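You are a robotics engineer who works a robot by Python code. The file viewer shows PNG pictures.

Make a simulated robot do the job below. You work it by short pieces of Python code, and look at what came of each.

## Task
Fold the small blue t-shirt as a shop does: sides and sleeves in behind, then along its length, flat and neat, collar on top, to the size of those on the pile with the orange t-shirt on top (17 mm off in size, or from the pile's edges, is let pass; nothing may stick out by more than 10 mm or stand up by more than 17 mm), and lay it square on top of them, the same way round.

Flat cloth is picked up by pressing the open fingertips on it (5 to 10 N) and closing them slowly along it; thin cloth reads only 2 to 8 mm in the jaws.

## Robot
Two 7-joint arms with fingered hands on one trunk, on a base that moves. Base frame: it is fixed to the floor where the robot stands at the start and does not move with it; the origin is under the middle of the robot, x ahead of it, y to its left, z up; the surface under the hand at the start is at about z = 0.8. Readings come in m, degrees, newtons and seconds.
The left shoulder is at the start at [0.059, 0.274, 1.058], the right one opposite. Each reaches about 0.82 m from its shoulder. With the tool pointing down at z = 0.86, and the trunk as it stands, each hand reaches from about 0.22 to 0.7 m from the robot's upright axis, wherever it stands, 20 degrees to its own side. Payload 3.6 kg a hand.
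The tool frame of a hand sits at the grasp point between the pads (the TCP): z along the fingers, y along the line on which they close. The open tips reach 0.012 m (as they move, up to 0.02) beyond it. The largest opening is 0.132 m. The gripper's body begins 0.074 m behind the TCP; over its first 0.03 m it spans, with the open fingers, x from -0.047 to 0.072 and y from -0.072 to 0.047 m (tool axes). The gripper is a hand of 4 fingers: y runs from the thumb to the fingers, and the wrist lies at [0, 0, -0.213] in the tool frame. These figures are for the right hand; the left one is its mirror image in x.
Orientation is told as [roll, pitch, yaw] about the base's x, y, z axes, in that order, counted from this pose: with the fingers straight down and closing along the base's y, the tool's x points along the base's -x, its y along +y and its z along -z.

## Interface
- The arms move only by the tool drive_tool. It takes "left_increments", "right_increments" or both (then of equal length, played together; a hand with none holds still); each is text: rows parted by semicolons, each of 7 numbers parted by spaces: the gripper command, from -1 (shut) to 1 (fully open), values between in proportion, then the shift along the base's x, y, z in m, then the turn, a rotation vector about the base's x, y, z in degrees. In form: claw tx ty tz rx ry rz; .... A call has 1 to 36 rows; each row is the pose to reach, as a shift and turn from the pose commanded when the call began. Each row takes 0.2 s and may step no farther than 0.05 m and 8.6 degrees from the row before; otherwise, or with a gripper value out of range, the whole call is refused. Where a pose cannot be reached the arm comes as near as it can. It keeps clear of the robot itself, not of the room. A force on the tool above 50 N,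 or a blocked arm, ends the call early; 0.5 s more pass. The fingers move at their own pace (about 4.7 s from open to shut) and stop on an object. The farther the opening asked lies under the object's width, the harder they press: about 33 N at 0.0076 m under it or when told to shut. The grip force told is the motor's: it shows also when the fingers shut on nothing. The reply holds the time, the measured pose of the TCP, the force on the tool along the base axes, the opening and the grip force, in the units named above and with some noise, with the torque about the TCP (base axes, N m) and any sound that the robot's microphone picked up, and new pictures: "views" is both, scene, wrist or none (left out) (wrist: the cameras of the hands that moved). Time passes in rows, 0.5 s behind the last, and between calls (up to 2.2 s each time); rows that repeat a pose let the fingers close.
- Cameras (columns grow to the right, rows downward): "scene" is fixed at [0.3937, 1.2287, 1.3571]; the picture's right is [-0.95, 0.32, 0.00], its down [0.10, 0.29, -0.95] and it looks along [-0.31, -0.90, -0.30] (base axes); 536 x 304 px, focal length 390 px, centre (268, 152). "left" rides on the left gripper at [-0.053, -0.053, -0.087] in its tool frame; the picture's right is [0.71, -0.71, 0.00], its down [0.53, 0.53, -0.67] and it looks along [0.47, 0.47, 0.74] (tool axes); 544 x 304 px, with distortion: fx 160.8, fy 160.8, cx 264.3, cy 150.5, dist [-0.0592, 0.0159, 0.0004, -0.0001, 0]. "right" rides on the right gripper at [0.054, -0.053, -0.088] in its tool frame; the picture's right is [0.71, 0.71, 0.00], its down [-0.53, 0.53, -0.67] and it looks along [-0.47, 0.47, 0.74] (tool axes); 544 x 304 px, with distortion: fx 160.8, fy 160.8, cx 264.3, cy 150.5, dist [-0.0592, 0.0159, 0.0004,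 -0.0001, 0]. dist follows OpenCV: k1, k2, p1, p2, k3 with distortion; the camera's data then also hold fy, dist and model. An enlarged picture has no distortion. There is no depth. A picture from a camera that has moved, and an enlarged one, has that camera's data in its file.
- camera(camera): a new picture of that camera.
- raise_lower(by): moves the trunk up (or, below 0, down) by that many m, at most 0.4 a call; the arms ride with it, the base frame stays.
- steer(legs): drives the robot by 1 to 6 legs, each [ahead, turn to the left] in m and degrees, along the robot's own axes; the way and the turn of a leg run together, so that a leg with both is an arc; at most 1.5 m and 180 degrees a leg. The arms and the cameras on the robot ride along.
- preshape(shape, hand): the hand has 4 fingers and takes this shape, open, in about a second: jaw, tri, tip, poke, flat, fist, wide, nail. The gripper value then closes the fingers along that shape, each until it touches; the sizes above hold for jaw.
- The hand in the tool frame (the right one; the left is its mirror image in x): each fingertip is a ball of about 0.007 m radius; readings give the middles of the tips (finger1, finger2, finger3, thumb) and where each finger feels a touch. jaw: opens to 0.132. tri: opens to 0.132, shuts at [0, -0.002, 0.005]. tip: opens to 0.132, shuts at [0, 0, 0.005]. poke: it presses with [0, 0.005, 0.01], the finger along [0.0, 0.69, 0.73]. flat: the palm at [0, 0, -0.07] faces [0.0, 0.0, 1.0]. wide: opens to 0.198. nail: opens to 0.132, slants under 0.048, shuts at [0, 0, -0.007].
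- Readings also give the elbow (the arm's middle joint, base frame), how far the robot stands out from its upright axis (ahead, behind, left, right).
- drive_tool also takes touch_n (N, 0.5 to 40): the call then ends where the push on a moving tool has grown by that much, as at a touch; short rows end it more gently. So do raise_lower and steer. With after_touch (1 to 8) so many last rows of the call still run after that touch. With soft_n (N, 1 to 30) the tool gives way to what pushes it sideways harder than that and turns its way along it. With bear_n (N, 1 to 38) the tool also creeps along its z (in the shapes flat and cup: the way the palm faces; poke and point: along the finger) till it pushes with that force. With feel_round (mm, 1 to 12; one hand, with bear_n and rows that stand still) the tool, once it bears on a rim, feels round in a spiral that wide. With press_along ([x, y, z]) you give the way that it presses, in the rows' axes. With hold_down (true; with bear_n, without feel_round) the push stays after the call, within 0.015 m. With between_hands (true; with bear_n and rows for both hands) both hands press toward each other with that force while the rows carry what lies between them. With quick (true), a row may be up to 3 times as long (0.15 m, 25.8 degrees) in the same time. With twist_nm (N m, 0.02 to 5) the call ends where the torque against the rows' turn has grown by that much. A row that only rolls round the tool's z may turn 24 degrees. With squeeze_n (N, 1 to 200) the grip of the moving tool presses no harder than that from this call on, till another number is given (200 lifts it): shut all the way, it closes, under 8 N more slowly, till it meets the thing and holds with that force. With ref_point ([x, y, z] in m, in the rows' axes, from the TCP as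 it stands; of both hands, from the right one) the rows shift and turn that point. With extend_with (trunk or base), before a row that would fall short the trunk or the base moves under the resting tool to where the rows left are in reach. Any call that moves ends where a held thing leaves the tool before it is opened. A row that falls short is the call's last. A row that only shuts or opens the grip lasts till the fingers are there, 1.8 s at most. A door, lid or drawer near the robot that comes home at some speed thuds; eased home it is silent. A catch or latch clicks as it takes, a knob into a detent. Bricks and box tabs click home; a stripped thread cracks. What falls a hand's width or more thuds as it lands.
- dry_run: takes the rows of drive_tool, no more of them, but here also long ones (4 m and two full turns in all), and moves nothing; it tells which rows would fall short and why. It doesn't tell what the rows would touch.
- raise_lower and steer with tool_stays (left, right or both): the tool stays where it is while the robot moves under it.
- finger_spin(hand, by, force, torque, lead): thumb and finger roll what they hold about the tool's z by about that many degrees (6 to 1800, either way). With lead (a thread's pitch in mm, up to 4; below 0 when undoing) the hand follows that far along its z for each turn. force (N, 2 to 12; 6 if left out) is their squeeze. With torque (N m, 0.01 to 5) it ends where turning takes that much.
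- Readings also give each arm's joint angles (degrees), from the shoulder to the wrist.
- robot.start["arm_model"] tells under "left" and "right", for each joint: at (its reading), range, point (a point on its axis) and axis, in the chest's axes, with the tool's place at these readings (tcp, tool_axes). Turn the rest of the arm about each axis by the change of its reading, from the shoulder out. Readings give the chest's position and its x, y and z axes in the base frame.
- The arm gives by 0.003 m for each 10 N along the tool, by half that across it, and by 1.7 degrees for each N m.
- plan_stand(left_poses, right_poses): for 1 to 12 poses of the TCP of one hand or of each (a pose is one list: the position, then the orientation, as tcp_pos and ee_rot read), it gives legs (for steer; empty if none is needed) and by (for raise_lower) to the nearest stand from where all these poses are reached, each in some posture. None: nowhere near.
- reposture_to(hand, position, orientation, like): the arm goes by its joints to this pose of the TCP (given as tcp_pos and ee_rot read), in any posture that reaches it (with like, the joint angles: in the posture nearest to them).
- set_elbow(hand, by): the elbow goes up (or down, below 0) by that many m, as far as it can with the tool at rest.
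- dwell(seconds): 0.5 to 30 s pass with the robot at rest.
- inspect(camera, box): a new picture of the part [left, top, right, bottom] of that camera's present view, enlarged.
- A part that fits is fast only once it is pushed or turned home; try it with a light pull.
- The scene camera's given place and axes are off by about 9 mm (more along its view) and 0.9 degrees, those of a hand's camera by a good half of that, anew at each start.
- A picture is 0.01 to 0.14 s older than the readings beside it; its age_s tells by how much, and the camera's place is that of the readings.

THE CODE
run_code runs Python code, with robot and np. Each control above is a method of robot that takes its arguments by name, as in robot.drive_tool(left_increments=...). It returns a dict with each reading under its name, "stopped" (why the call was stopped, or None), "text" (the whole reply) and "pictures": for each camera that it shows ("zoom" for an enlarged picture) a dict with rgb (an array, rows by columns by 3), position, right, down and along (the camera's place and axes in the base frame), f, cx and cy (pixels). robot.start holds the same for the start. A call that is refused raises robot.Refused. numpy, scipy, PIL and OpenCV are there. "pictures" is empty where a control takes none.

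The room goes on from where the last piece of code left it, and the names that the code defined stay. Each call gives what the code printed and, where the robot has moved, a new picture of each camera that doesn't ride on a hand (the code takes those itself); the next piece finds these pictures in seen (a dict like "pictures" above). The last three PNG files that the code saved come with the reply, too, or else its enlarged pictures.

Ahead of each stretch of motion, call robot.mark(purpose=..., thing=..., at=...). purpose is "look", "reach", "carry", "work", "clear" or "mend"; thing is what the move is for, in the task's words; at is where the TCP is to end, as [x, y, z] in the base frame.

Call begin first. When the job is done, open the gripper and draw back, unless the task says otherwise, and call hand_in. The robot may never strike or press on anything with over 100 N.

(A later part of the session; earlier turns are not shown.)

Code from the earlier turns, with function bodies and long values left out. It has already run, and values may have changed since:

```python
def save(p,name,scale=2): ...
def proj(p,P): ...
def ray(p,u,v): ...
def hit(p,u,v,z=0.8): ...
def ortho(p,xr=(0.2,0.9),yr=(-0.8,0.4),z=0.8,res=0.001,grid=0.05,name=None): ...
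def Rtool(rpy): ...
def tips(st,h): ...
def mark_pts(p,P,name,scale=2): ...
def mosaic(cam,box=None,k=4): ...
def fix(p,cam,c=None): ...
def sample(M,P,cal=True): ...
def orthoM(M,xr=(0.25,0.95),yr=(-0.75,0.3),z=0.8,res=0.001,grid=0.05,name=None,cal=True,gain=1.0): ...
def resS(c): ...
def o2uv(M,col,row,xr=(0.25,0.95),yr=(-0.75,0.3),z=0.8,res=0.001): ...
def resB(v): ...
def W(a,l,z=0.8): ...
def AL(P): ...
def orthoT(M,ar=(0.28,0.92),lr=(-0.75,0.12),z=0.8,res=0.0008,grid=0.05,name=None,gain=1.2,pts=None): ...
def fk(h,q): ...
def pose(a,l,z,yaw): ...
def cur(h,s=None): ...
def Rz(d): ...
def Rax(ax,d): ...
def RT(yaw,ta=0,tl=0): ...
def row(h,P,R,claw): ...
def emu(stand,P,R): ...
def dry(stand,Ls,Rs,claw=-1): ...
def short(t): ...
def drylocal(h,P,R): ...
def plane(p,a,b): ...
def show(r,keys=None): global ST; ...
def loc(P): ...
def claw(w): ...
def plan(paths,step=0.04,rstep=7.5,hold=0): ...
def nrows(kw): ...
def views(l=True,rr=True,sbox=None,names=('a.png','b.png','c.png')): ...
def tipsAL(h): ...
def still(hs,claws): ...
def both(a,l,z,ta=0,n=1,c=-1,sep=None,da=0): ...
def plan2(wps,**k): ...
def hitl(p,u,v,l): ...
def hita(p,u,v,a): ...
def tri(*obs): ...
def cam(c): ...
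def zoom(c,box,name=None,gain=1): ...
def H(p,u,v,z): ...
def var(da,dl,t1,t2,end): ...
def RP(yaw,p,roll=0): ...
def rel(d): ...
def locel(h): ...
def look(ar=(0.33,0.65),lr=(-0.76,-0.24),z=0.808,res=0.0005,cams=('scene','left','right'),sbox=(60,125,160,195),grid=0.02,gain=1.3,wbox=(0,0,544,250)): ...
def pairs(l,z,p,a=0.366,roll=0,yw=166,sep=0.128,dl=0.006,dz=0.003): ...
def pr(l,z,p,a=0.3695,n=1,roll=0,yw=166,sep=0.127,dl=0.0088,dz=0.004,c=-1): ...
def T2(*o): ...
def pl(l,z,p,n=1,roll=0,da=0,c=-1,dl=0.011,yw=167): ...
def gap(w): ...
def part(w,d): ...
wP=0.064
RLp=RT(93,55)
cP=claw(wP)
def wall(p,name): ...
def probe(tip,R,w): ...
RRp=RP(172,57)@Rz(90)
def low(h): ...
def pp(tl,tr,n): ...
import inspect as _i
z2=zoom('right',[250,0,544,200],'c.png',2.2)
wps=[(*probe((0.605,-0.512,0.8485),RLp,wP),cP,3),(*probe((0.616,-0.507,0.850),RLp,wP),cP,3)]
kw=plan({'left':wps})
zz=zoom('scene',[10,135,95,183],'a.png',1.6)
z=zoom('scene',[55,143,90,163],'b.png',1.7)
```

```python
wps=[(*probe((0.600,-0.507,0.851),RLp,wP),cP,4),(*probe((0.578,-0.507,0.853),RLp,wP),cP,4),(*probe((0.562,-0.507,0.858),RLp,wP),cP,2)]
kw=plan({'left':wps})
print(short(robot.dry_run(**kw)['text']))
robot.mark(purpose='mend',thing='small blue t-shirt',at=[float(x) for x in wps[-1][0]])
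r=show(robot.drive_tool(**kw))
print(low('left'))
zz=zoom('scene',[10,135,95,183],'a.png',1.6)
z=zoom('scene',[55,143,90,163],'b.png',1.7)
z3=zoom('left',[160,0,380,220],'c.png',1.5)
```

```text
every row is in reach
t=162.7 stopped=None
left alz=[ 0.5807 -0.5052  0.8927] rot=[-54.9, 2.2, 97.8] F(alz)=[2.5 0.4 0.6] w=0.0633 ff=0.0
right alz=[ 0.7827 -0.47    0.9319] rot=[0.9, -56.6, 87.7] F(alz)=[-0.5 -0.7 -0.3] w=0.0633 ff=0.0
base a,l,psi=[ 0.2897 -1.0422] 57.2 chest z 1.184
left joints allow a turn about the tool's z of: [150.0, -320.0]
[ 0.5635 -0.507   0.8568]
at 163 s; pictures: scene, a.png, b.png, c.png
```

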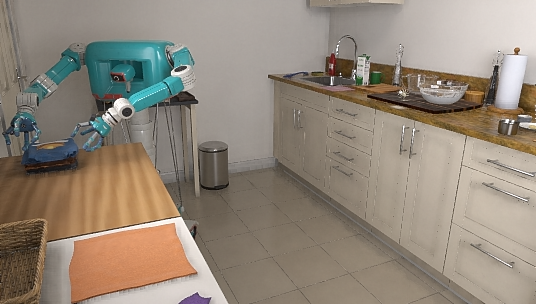

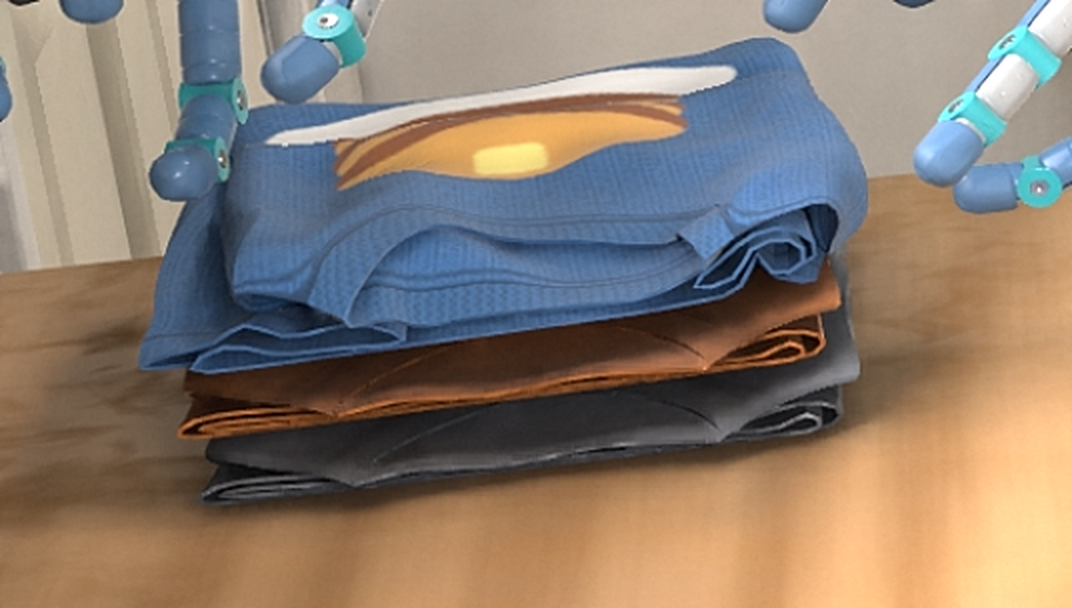

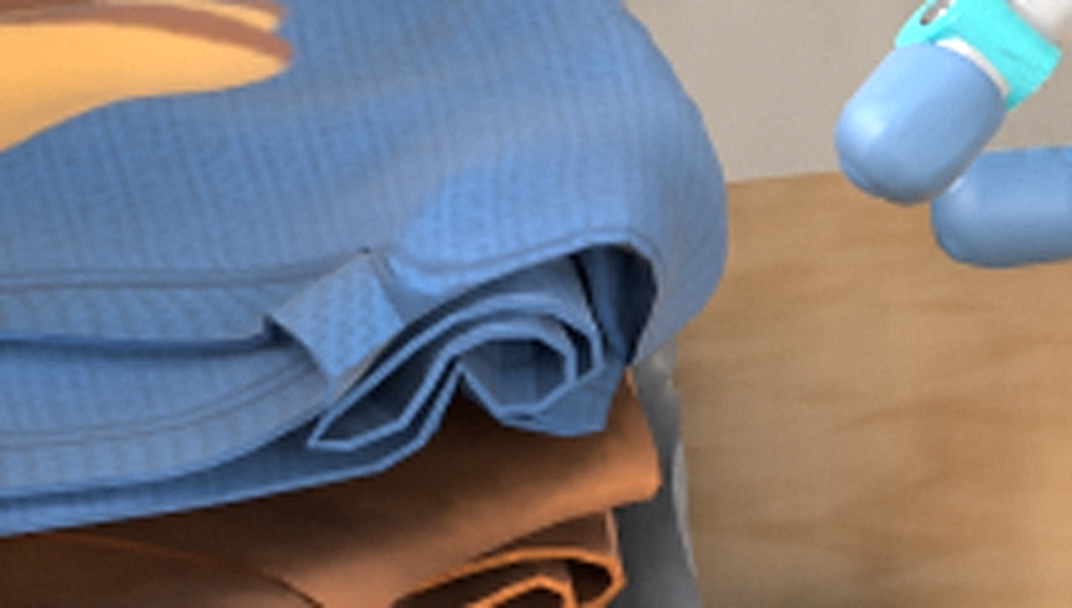

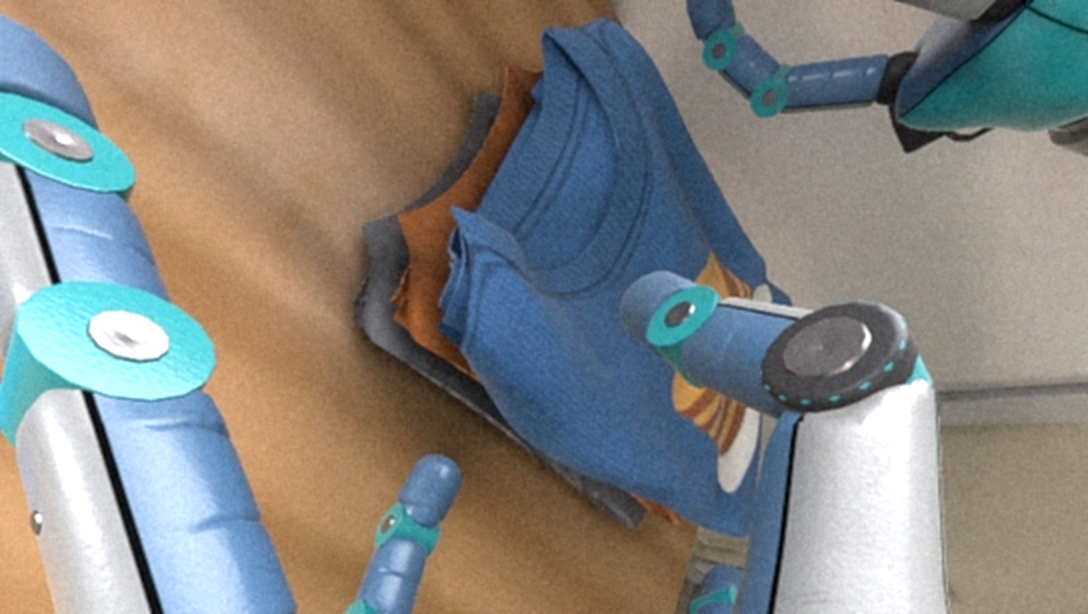

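```python
print(AL(z3['position']),AL(z2['position']))
for l in (-0.49,-0.52,-0.55): print(l,hitl(z,727/2,230/2,l).round(4))
for nm,(u,v,l) in dict(shoulder=(655,280,-0.49),shtop=(610,235,-0.485),hemn=(600,430,-0.48),hemloop=(600,345,-0.48),ruck=(462,365,-0.475),on=(658,495,-0.478),on2=(630,372,-0.56),gray=(680,500,-0.47),tipn=(330,385,-0.465)).items():
    print(nm,hitl(z,u/2,v/2,l).round(4))
z4=zoom('left',[215,85,335,185],'a.png',1.7)
Ml=mosaic('left',[100,0,420,250],k=3)
orthoT(Ml,ar=(0.56,0.84),lr=(-0.72,-0.40),z=0.858,res=0.0004,grid=0.02,gain=1.6,name='b.png')
z5=zoom('scene',[40,133,95,168],'c.png',1.6)
```

```text
[ 0.54041306 -0.4507685   0.98000667] [ 0.82286519 -0.57944812  0.93724326]
-0.49 [ 0.5921 -0.49    0.8666]
-0.52 [ 0.5931 -0.52    0.8579]
-0.55 [ 0.5942 -0.55    0.8493]
shoulder [ 0.6014 -0.49    0.8609]
shtop [ 0.6056 -0.485   0.8692]
hemn [ 0.6102 -0.48    0.8444]
hemloop [ 0.6086 -0.48    0.8559]
ruck [ 0.6246 -0.475   0.8569]
on [ 0.6045 -0.478   0.8352]
on2 [ 0.6092 -0.56    0.8278]
gray [ 0.6017 -0.47    0.8367]
tipn [ 0.6394 -0.465   0.8593]
at 163 s; pictures: a.png, b.png, c.png
```

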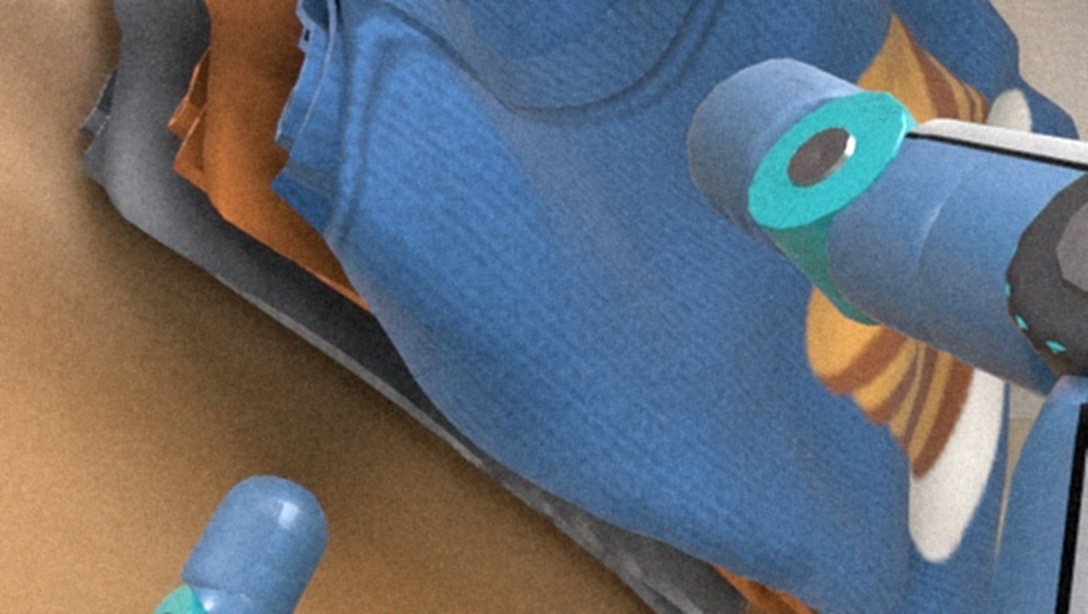

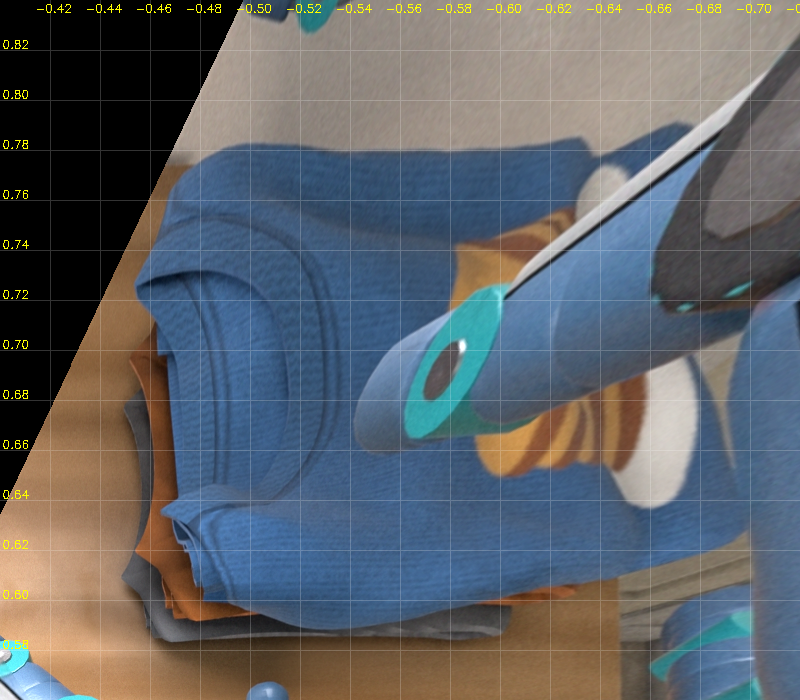

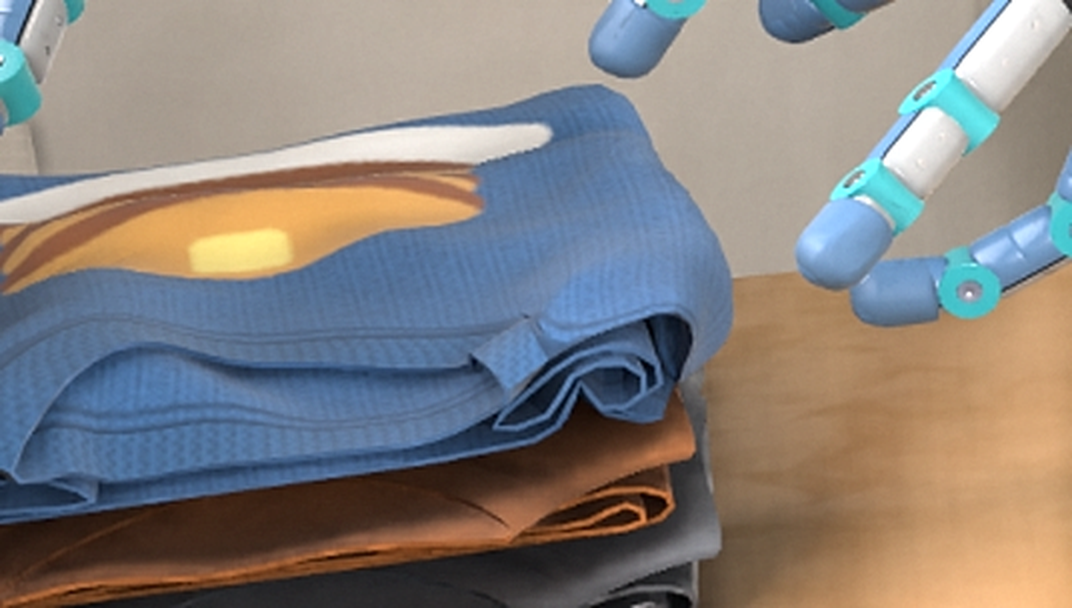

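```python
wps=[(*probe((0.758,-0.517,0.893),RRp,wP),cP,3),(*probe((0.749,-0.527,0.879),RRp,wP),cP,2),(*probe((0.749,-0.527,0.868),RRp,wP),cP,3)]
kw=plan({'right':wps},hold=3)
print(short(robot.dry_run(**kw)['text']))
robot.mark(purpose='mend',thing='small blue t-shirt',at=[float(x) for x in wps[-1][0]])
r=show(robot.drive_tool(**kw))
print(low('right'))
print([x for x in r['text'].split('\n') if 'mean' in x or 'feel' in x or 'touch' in x])
zz=zoom('scene',[10,135,95,183],'a.png',1.6)
z2=zoom('right',[250,0,544,200],'c.png',2.2)
```

```text
every row is in reach
t=165.0 stopped=None
left alz=[ 0.5808 -0.5056  0.8931] rot=[-54.9, 2.2, 97.8] F(alz)=[2.4 0.5 0.4] w=0.0633 ff=0.1
right alz=[ 0.7515 -0.5105  0.9029] rot=[-0.3, -57.2, 88.7] F(alz)=[-1.1 -0.8  0. ] w=0.0633 ff=0.0
base a,l,psi=[ 0.2897 -1.0423] 57.2 chest z 1.184
right joints allow a turn about the tool's z of: [140.0, -260.0]
[ 0.7494 -0.5275  0.8676]
['left_mean force: [2.23, 0.65, 0.55]', 'right_mean force: [-0.72, -0.86, 0.0]']
at 165 s; pictures: scene, a.png, c.png
```

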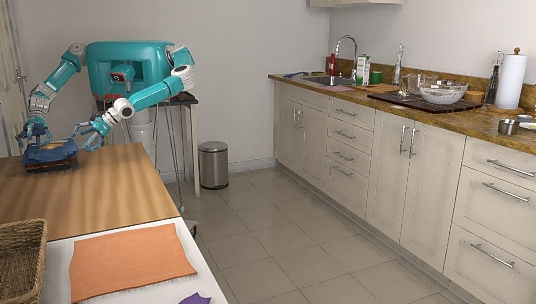

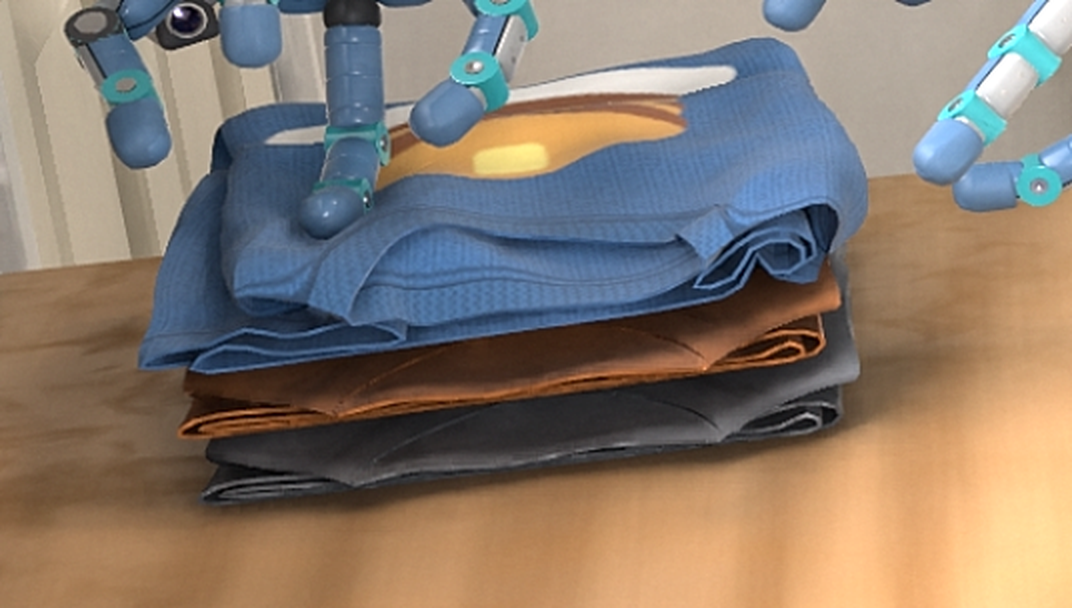

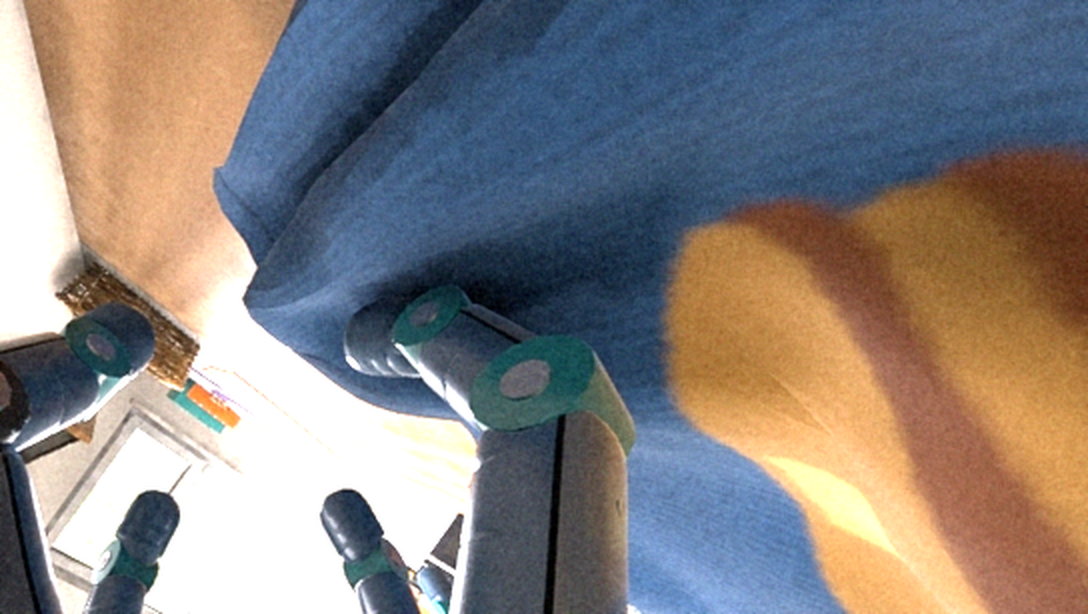

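```python
wps=[(*probe((0.750,-0.527,0.8655),RRp,wP),cP,1),(*probe((0.762,-0.526,0.8655),RRp,wP),cP,4)]
kw=plan({'right':wps})
robot.mark(purpose='mend',thing='small blue t-shirt',at=[float(x) for x in wps[-1][0]])
r=show(robot.drive_tool(**kw))
print(low('right'))
zz=zoom('scene',[10,135,95,183],'a.png',1.6)
z3=zoom('left',[160,0,380,220],'b.png',1.5)
```

```text
t=166.7 stopped=None
left alz=[ 0.5808 -0.5056  0.8931] rot=[-54.9, 2.2, 97.8] F(alz)=[2.3 0.3 0.7] w=0.0633 ff=0.0
right alz=[ 0.7648 -0.5087  0.9018] rot=[-0.3, -57.2, 88.8] F(alz)=[-1.1 -0.8 -0.3] w=0.0633 ff=0.1
base a,l,psi=[ 0.2897 -1.0422] 57.2 chest z 1.184
right joints allow a turn about the tool's z of: [160.0, -260.0]
[ 0.7628 -0.5257  0.8665]
at 167 s; pictures: scene, a.png, b.png
```

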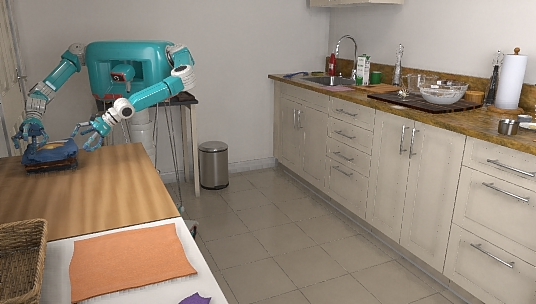

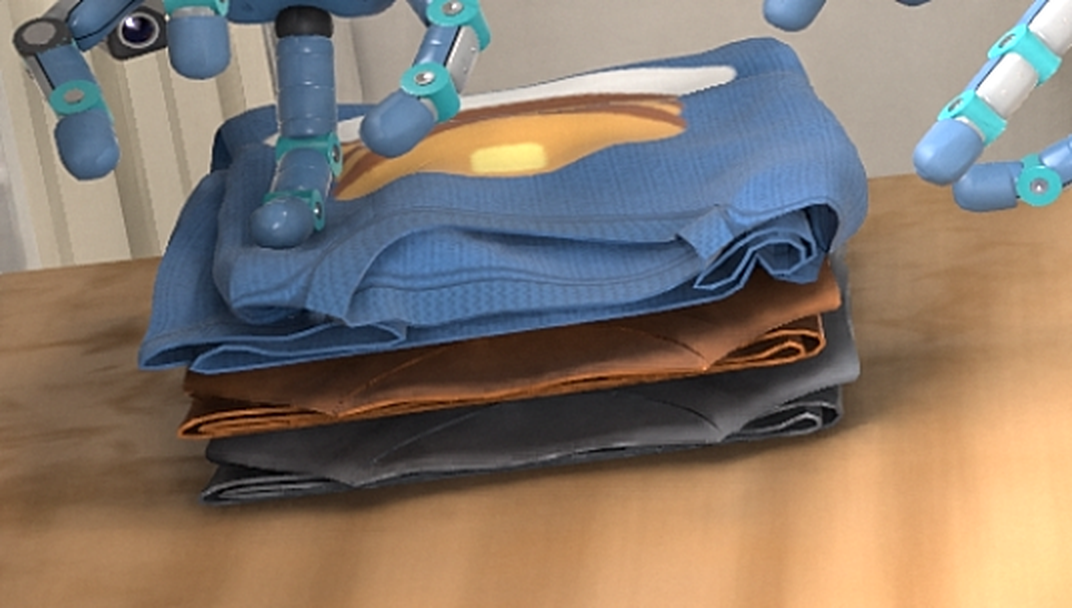

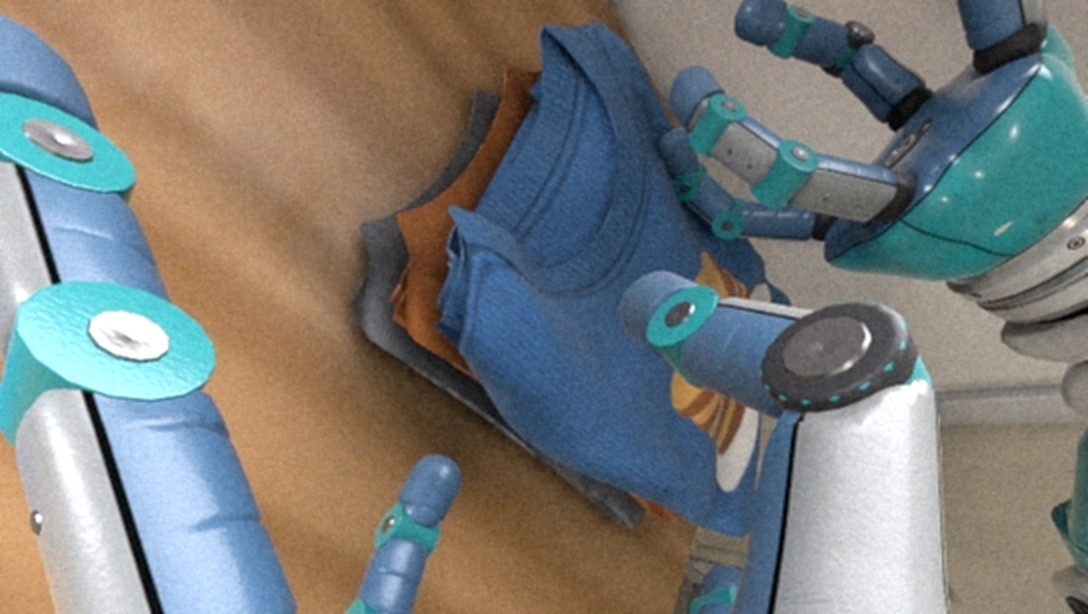

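```python
Lb=(0.525,-0.50,0.868)
wps=[pp((0.555,-0.506,0.859),(0.760,-0.527,0.882),2),pp((0.535,-0.502,0.865),(0.715,-0.533,0.886),5),pp(Lb,(0.683,-0.536,0.880),4),pp(Lb,(0.680,-0.536,0.868),2)]
kw=plan2(wps,hold=3)
print(short(robot.dry_run(**kw)['text']))
robot.mark(purpose='mend',thing='small blue t-shirt',at=[float(x) for x in wps[-1][1][0]])
r=show(robot.drive_tool(**kw))
print(low('right'),r.get('right_mean force'))
kw=plan({'right':[(*probe((0.680,-0.536,0.853),RRp,wP),cP,20)]})
r=show(robot.drive_tool(touch_n=0.9,**kw))
print(low('right'))
zz=zoom('scene',[10,135,95,183],'a.png',1.6)
z3=zoom('left',[160,0,380,220],'b.png',1.5)
```

```text
every row is in reach
t=170.1 stopped=None
left alz=[ 0.5428 -0.4979  0.9032] rot=[-55.1, 2.9, 98.3] F(alz)=[2.2 0.6 0.3] w=0.0633 ff=0.0
right alz=[ 0.6815 -0.5194  0.9033] rot=[-0.1, -56.6, 88.5] F(alz)=[-0.9 -0.8 -0.2] w=0.0633 ff=0.2
base a,l,psi=[ 0.2897 -1.0422] 57.2 chest z 1.184
left joints allow a turn about the tool's z of: [150.0, -320.0]
right joints allow a turn about the tool's z of: [100.0, -250.0]
[ 0.6792 -0.5368  0.8682] [-0.71, -0.72, -0.11]
t=173.6 stopped=stopped in row 15 (right hand): the force on the tool changed by as much as was asked; the commanded pose now lies on the row's line, as far along as the tool got
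left alz=[ 0.5429 -0.4981  0.9032] rot=[-55.1, 2.9, 98.3] F(alz)=[2.2 0.7 0.3] w=0.0633 ff=0.2
right alz=[ 0.6823 -0.5196  0.8944] rot=[0.4, -56.9, 88.1] F(alz)=[-1.  -0.9  0.3] w=0.0633 ff=0.0
base a,l,psi=[ 0.2897 -1.0422] 57.2 chest z 1.184
right joints allow a turn about the tool's z of: [100.0, -250.0]
stopped in row 15 (right hand): the force on the tool changed by as much as was asked; the commanded pose now lies on the row's line, as far along as the tool got
[ 0.6802 -0.5357  0.8587]
at 174 s; pictures: scene, a.png, b.png
```

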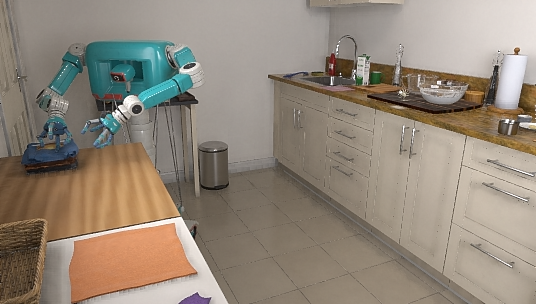

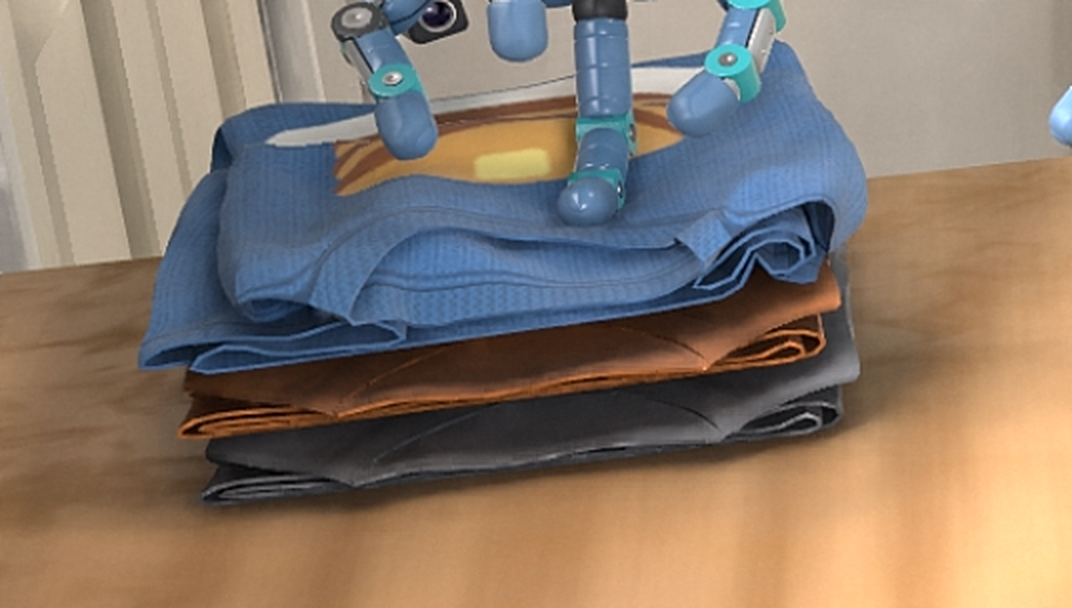

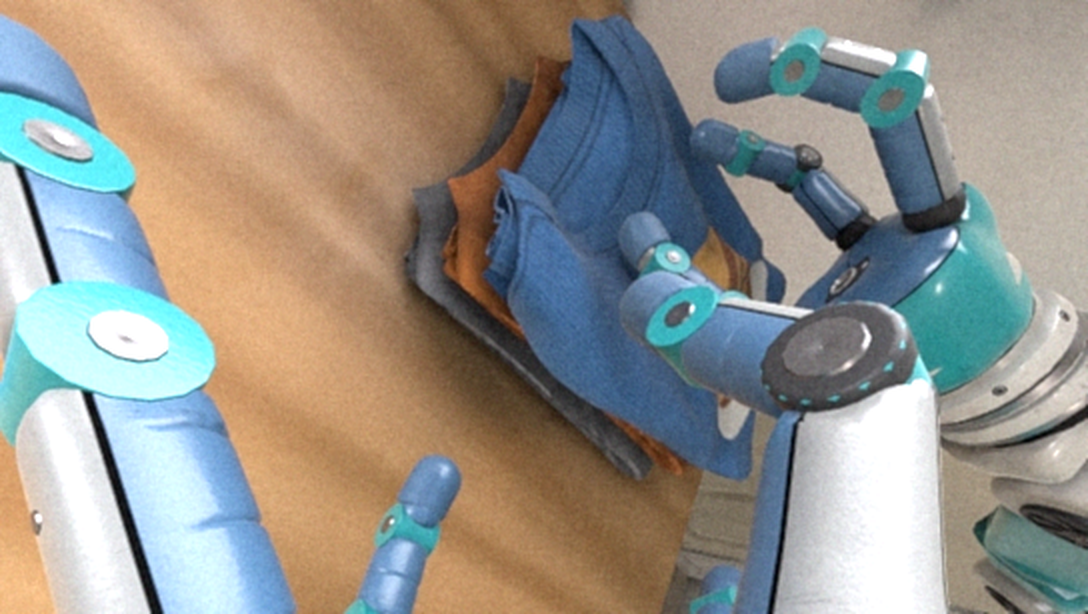

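```python
wps=[(*probe((0.681,-0.536,0.8577),RRp,wP),cP,1),(*probe((0.694,-0.535,0.8577),RRp,wP),cP,4)]
kw=plan({'right':wps},hold=2)
robot.mark(purpose='mend',thing='small blue t-shirt',at=[float(x) for x in wps[-1][0]])
r=show(robot.drive_tool(**kw))
print(low('right'),r.get('right_mean force'))
zz=zoom('scene',[10,135,95,183],'a.png',1.6)
z3=zoom('left',[160,0,380,220],'b.png',1.5)
```

```text
t=175.2 stopped=None
left alz=[ 0.5428 -0.498   0.9032] rot=[-55.1, 2.9, 98.3] F(alz)=[2.3 0.6 0.2] w=0.0633 ff=0.2
right alz=[ 0.6963 -0.518   0.8931] rot=[0.4, -56.9, 88.1] F(alz)=[-1.5 -0.7  0.6] w=0.0633 ff=0.1
base a,l,psi=[ 0.2897 -1.0422] 57.2 chest z 1.184
right joints allow a turn about the tool's z of: [100.0, -250.0]
[ 0.6937 -0.5351  0.8576] [-1.06, -1.01, 0.46]
at 175 s; pictures: scene, a.png, b.png
```

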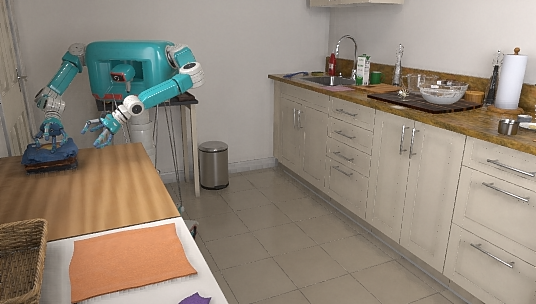

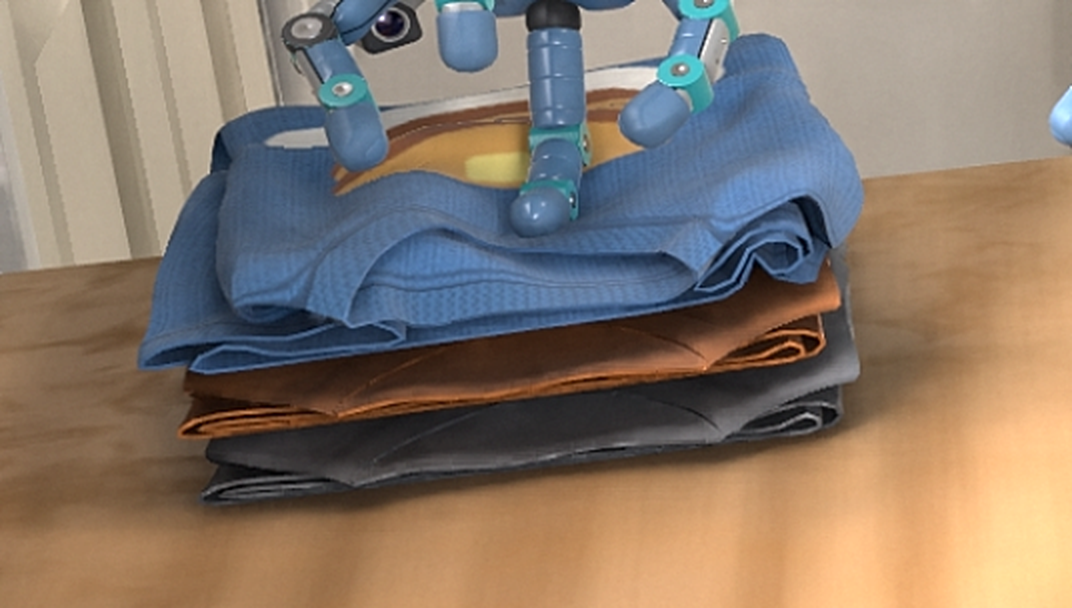

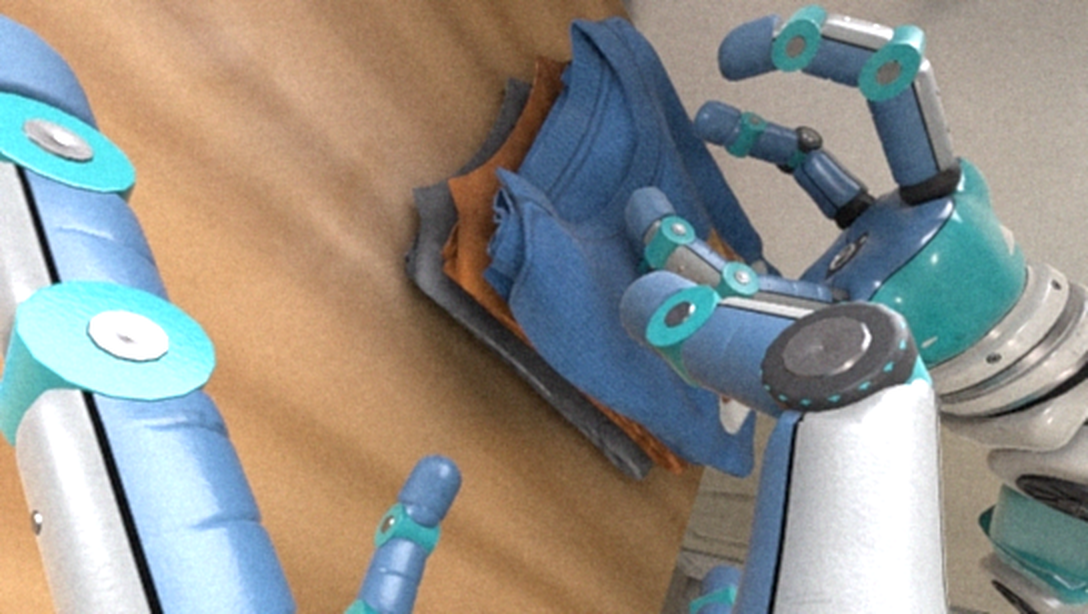

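```python
wps=[(*probe((0.698,-0.535,0.8568),RRp,wP),cP,1),(*probe((0.712,-0.535,0.8568),RRp,wP),cP,4)]
kw=plan({'right':wps},hold=2)
robot.mark(purpose='mend',thing='small blue t-shirt',at=[float(x) for x in wps[-1][0]])
r=show(robot.drive_tool(**kw))
print(low('right'),r.get('right_mean force'))
zz=zoom('scene',[10,135,95,183],'a.png',1.6)
z3=zoom('left',[160,0,380,220],'b.png',1.5)
```

```text
t=176.9 stopped=None
left alz=[ 0.5428 -0.498   0.9032] rot=[-55.1, 2.9, 98.3] F(alz)=[2.3 0.7 0.3] w=0.0633 ff=0.1
right alz=[ 0.7144 -0.5181  0.8925] rot=[-0.3, -57.0, 89.1] F(alz)=[-1.6 -1.   1.2] w=0.0633 ff=0.0
base a,l,psi=[ 0.2897 -1.0422] 57.2 chest z 1.184
right joints allow a turn about the tool's z of: [110.0, -250.0]
[ 0.7126 -0.5341  0.8579] [-1.67, -1.07, 1.17]
at 177 s; pictures: scene, a.png, b.png
```

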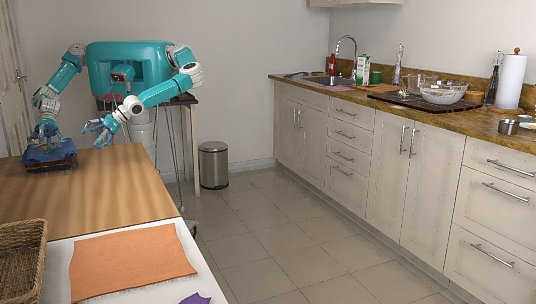

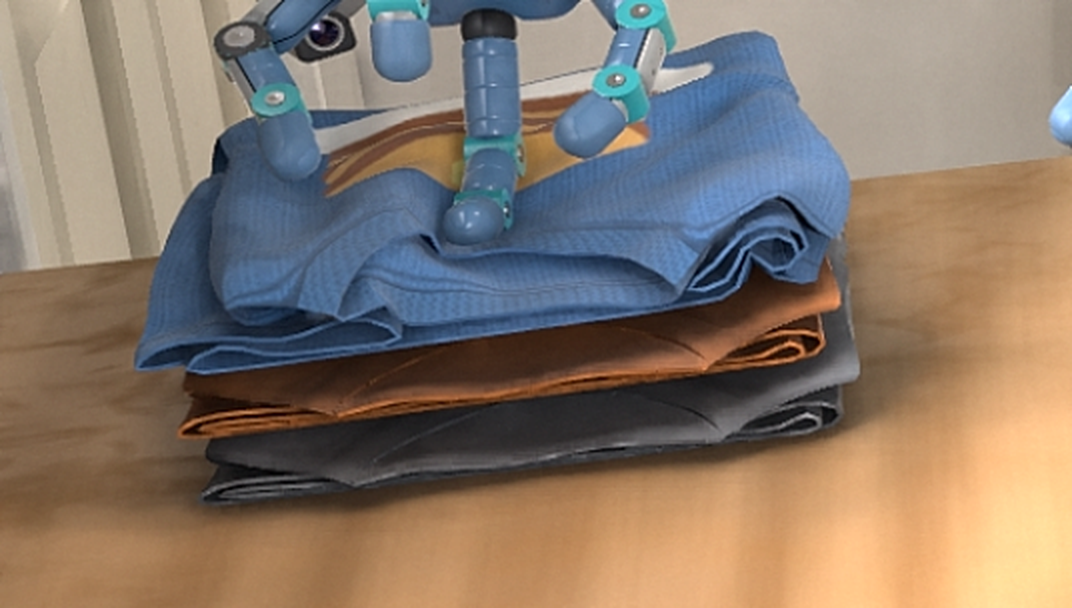

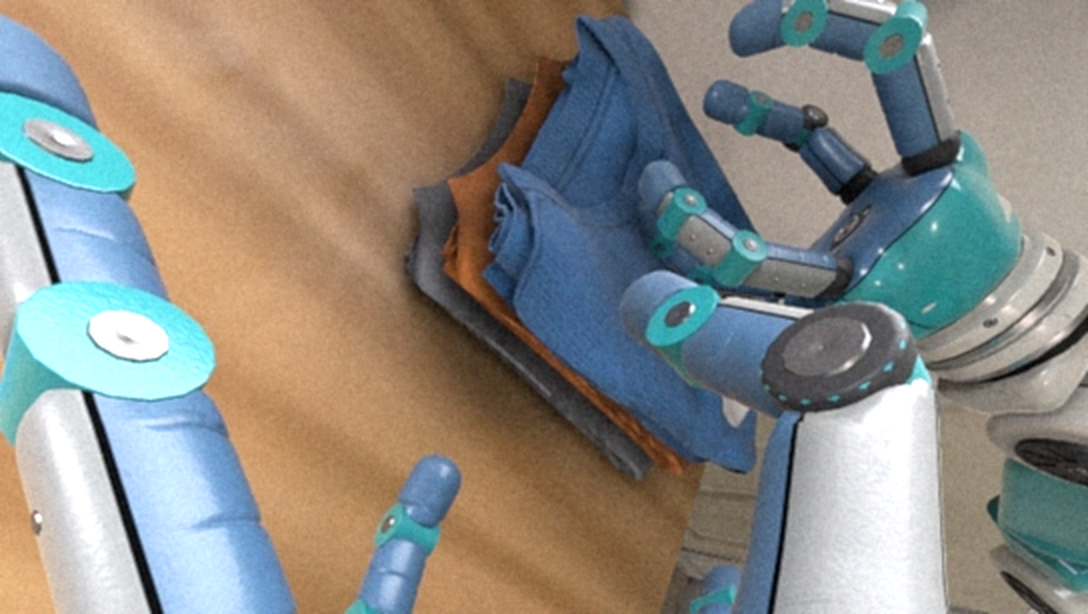

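```python
wps=[(*probe((0.720,-0.535,0.8592),RRp,wP),cP,2),(*probe((0.738,-0.533,0.8612),RRp,wP),cP,5)]
kw=plan({'right':wps},hold=2)
robot.mark(purpose='mend',thing='small blue t-shirt',at=[float(x) for x in wps[-1][0]])
r=show(robot.drive_tool(**kw))
print(low('right'),r.get('right_mean force'))
zz=zoom('scene',[10,135,95,183],'a.png',1.6)
z3=zoom('left',[160,0,380,220],'b.png',1.5)
```

```text
t=179.1 stopped=None
left alz=[ 0.5428 -0.498   0.9032] rot=[-55.1, 2.9, 98.3] F(alz)=[2.4 0.6 0.4] w=0.0633 ff=0.0
right alz=[ 0.7405 -0.5156  0.8962] rot=[-0.2, -57.0, 88.5] F(alz)=[-1.6 -0.8  0.2] w=0.0633 ff=0.0
base a,l,psi=[ 0.2897 -1.0422] 57.2 chest z 1.184
right joints allow a turn about the tool's z of: [130.0, -250.0]
[ 0.7377 -0.5321  0.8613] [-1.29, -0.8, 0.13]
at 179 s; pictures: scene, a.png, b.png
```

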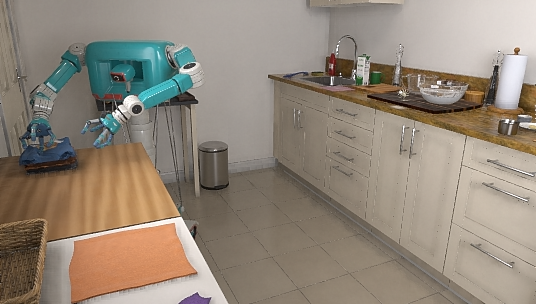

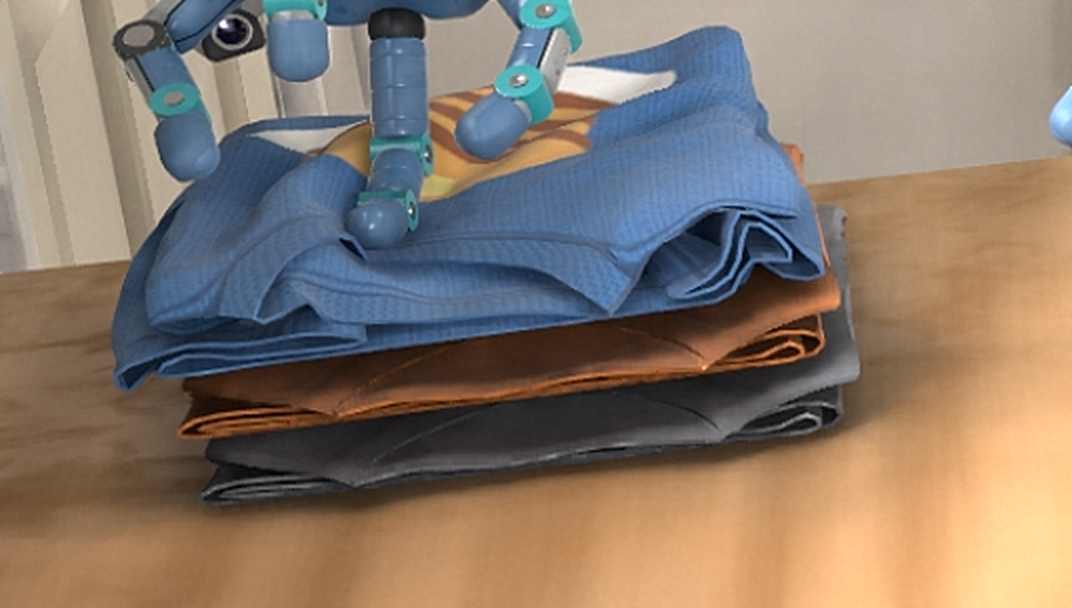

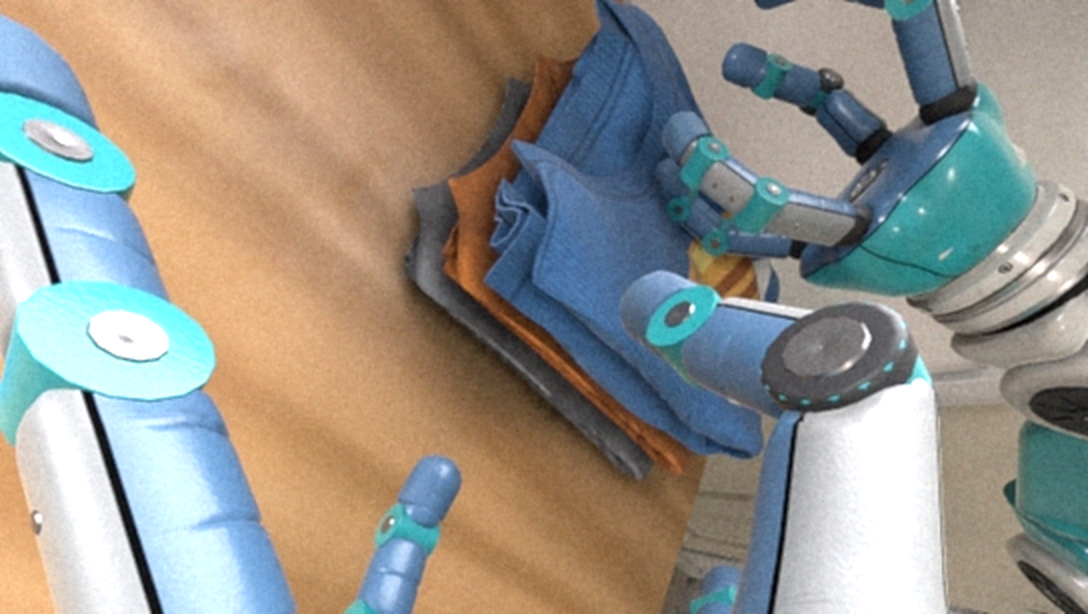

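```python
wps=[(*probe((0.737,-0.532,0.8592),RRp,wP),cP,1),(*probe((0.727,-0.533,0.8590),RRp,wP),cP,4)]
kw=plan({'right':wps},hold=2)
robot.mark(purpose='mend',thing='small blue t-shirt',at=[float(x) for x in wps[-1][0]])
r=show(robot.drive_tool(**kw))
print(low('right'),r.get('right_mean force'))
zz=zoom('scene',[10,135,95,183],'a.png',1.6)
z3=zoom('left',[160,0,380,220],'b.png',1.5)
```

```text
t=181.3 stopped=None
left alz=[ 0.5429 -0.4981  0.9032] rot=[-55.1, 2.9, 98.3] F(alz)=[2.5 0.7 0.3] w=0.0633 ff=0.0
right alz=[ 0.7294 -0.5163  0.8938] rot=[-0.3, -57.0, 88.6] F(alz)=[-0.4 -0.8  0.3] w=0.0633 ff=0.0
base a,l,psi=[ 0.2897 -1.0422] 57.2 chest z 1.184
right joints allow a turn about the tool's z of: [130.0, -250.0]
[ 0.7268 -0.5324  0.8588] [-0.33, -0.94, 0.3]
at 181 s; pictures: scene, a.png, b.png
```

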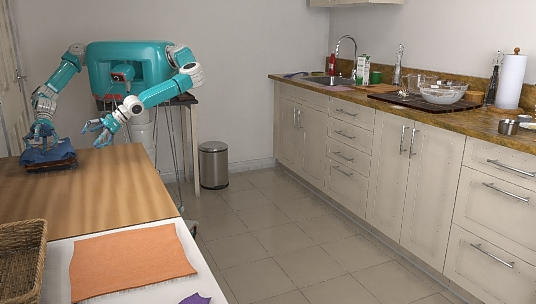

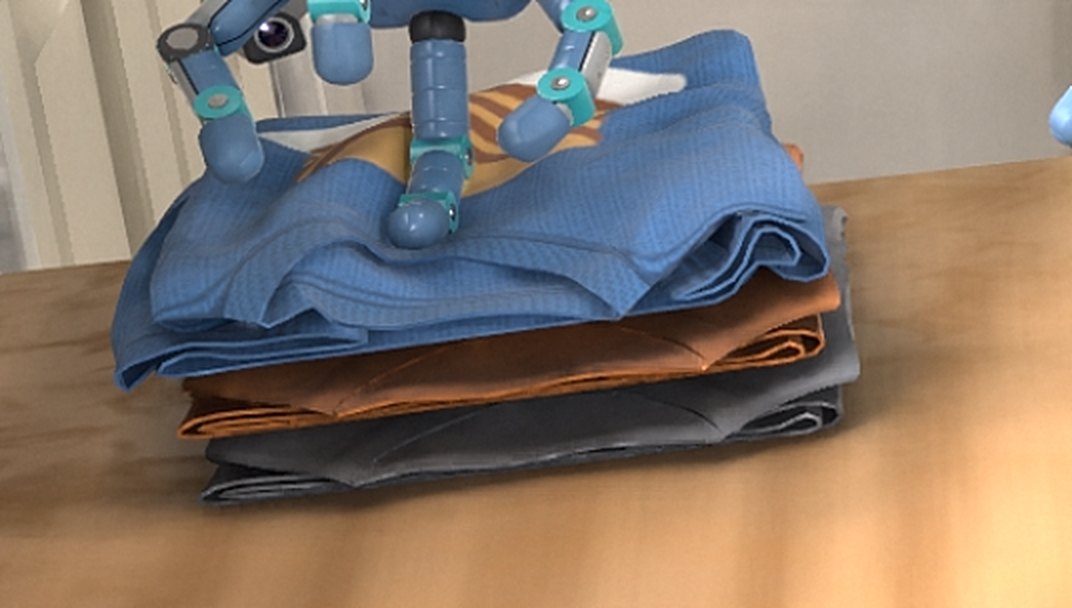

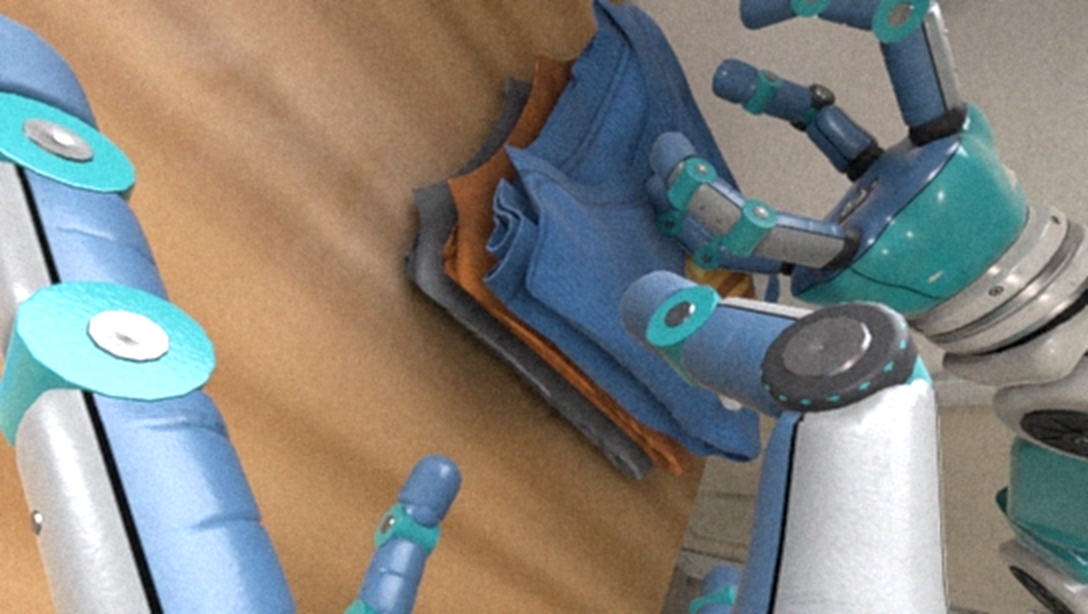

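```python
wps=[(*probe((0.726,-0.5325,0.8568),RRp,wP),cP,2),(*probe((0.714,-0.533,0.8563),RRp,wP),cP,4)]
kw=plan({'right':wps},hold=2)
robot.mark(purpose='mend',thing='small blue t-shirt',at=[float(x) for x in wps[-1][0]])
r=show(robot.drive_tool(**kw))
print(low('right'),r.get('right_mean force'))
zz=zoom('scene',[10,135,95,183],'a.png',1.6)
z3=zoom('left',[160,0,380,220],'b.png',1.5)
```

```text
t=183.0 stopped=None
left alz=[ 0.543  -0.4981  0.9032] rot=[-55.1, 2.9, 98.3] F(alz)=[2.4 0.7 0.3] w=0.0633 ff=0.1
right alz=[ 0.7164 -0.5164  0.8917] rot=[0.5, -57.0, 88.4] F(alz)=[ 0.2 -0.5  1.1] w=0.0633 ff=0.1
base a,l,psi=[ 0.2897 -1.0422] 57.2 chest z 1.184
right joints allow a turn about the tool's z of: [120.0, -250.0]
[ 0.7137 -0.5325  0.8567] [0.37, -0.56, 1.12]
at 183 s; pictures: scene, a.png, b.png
```

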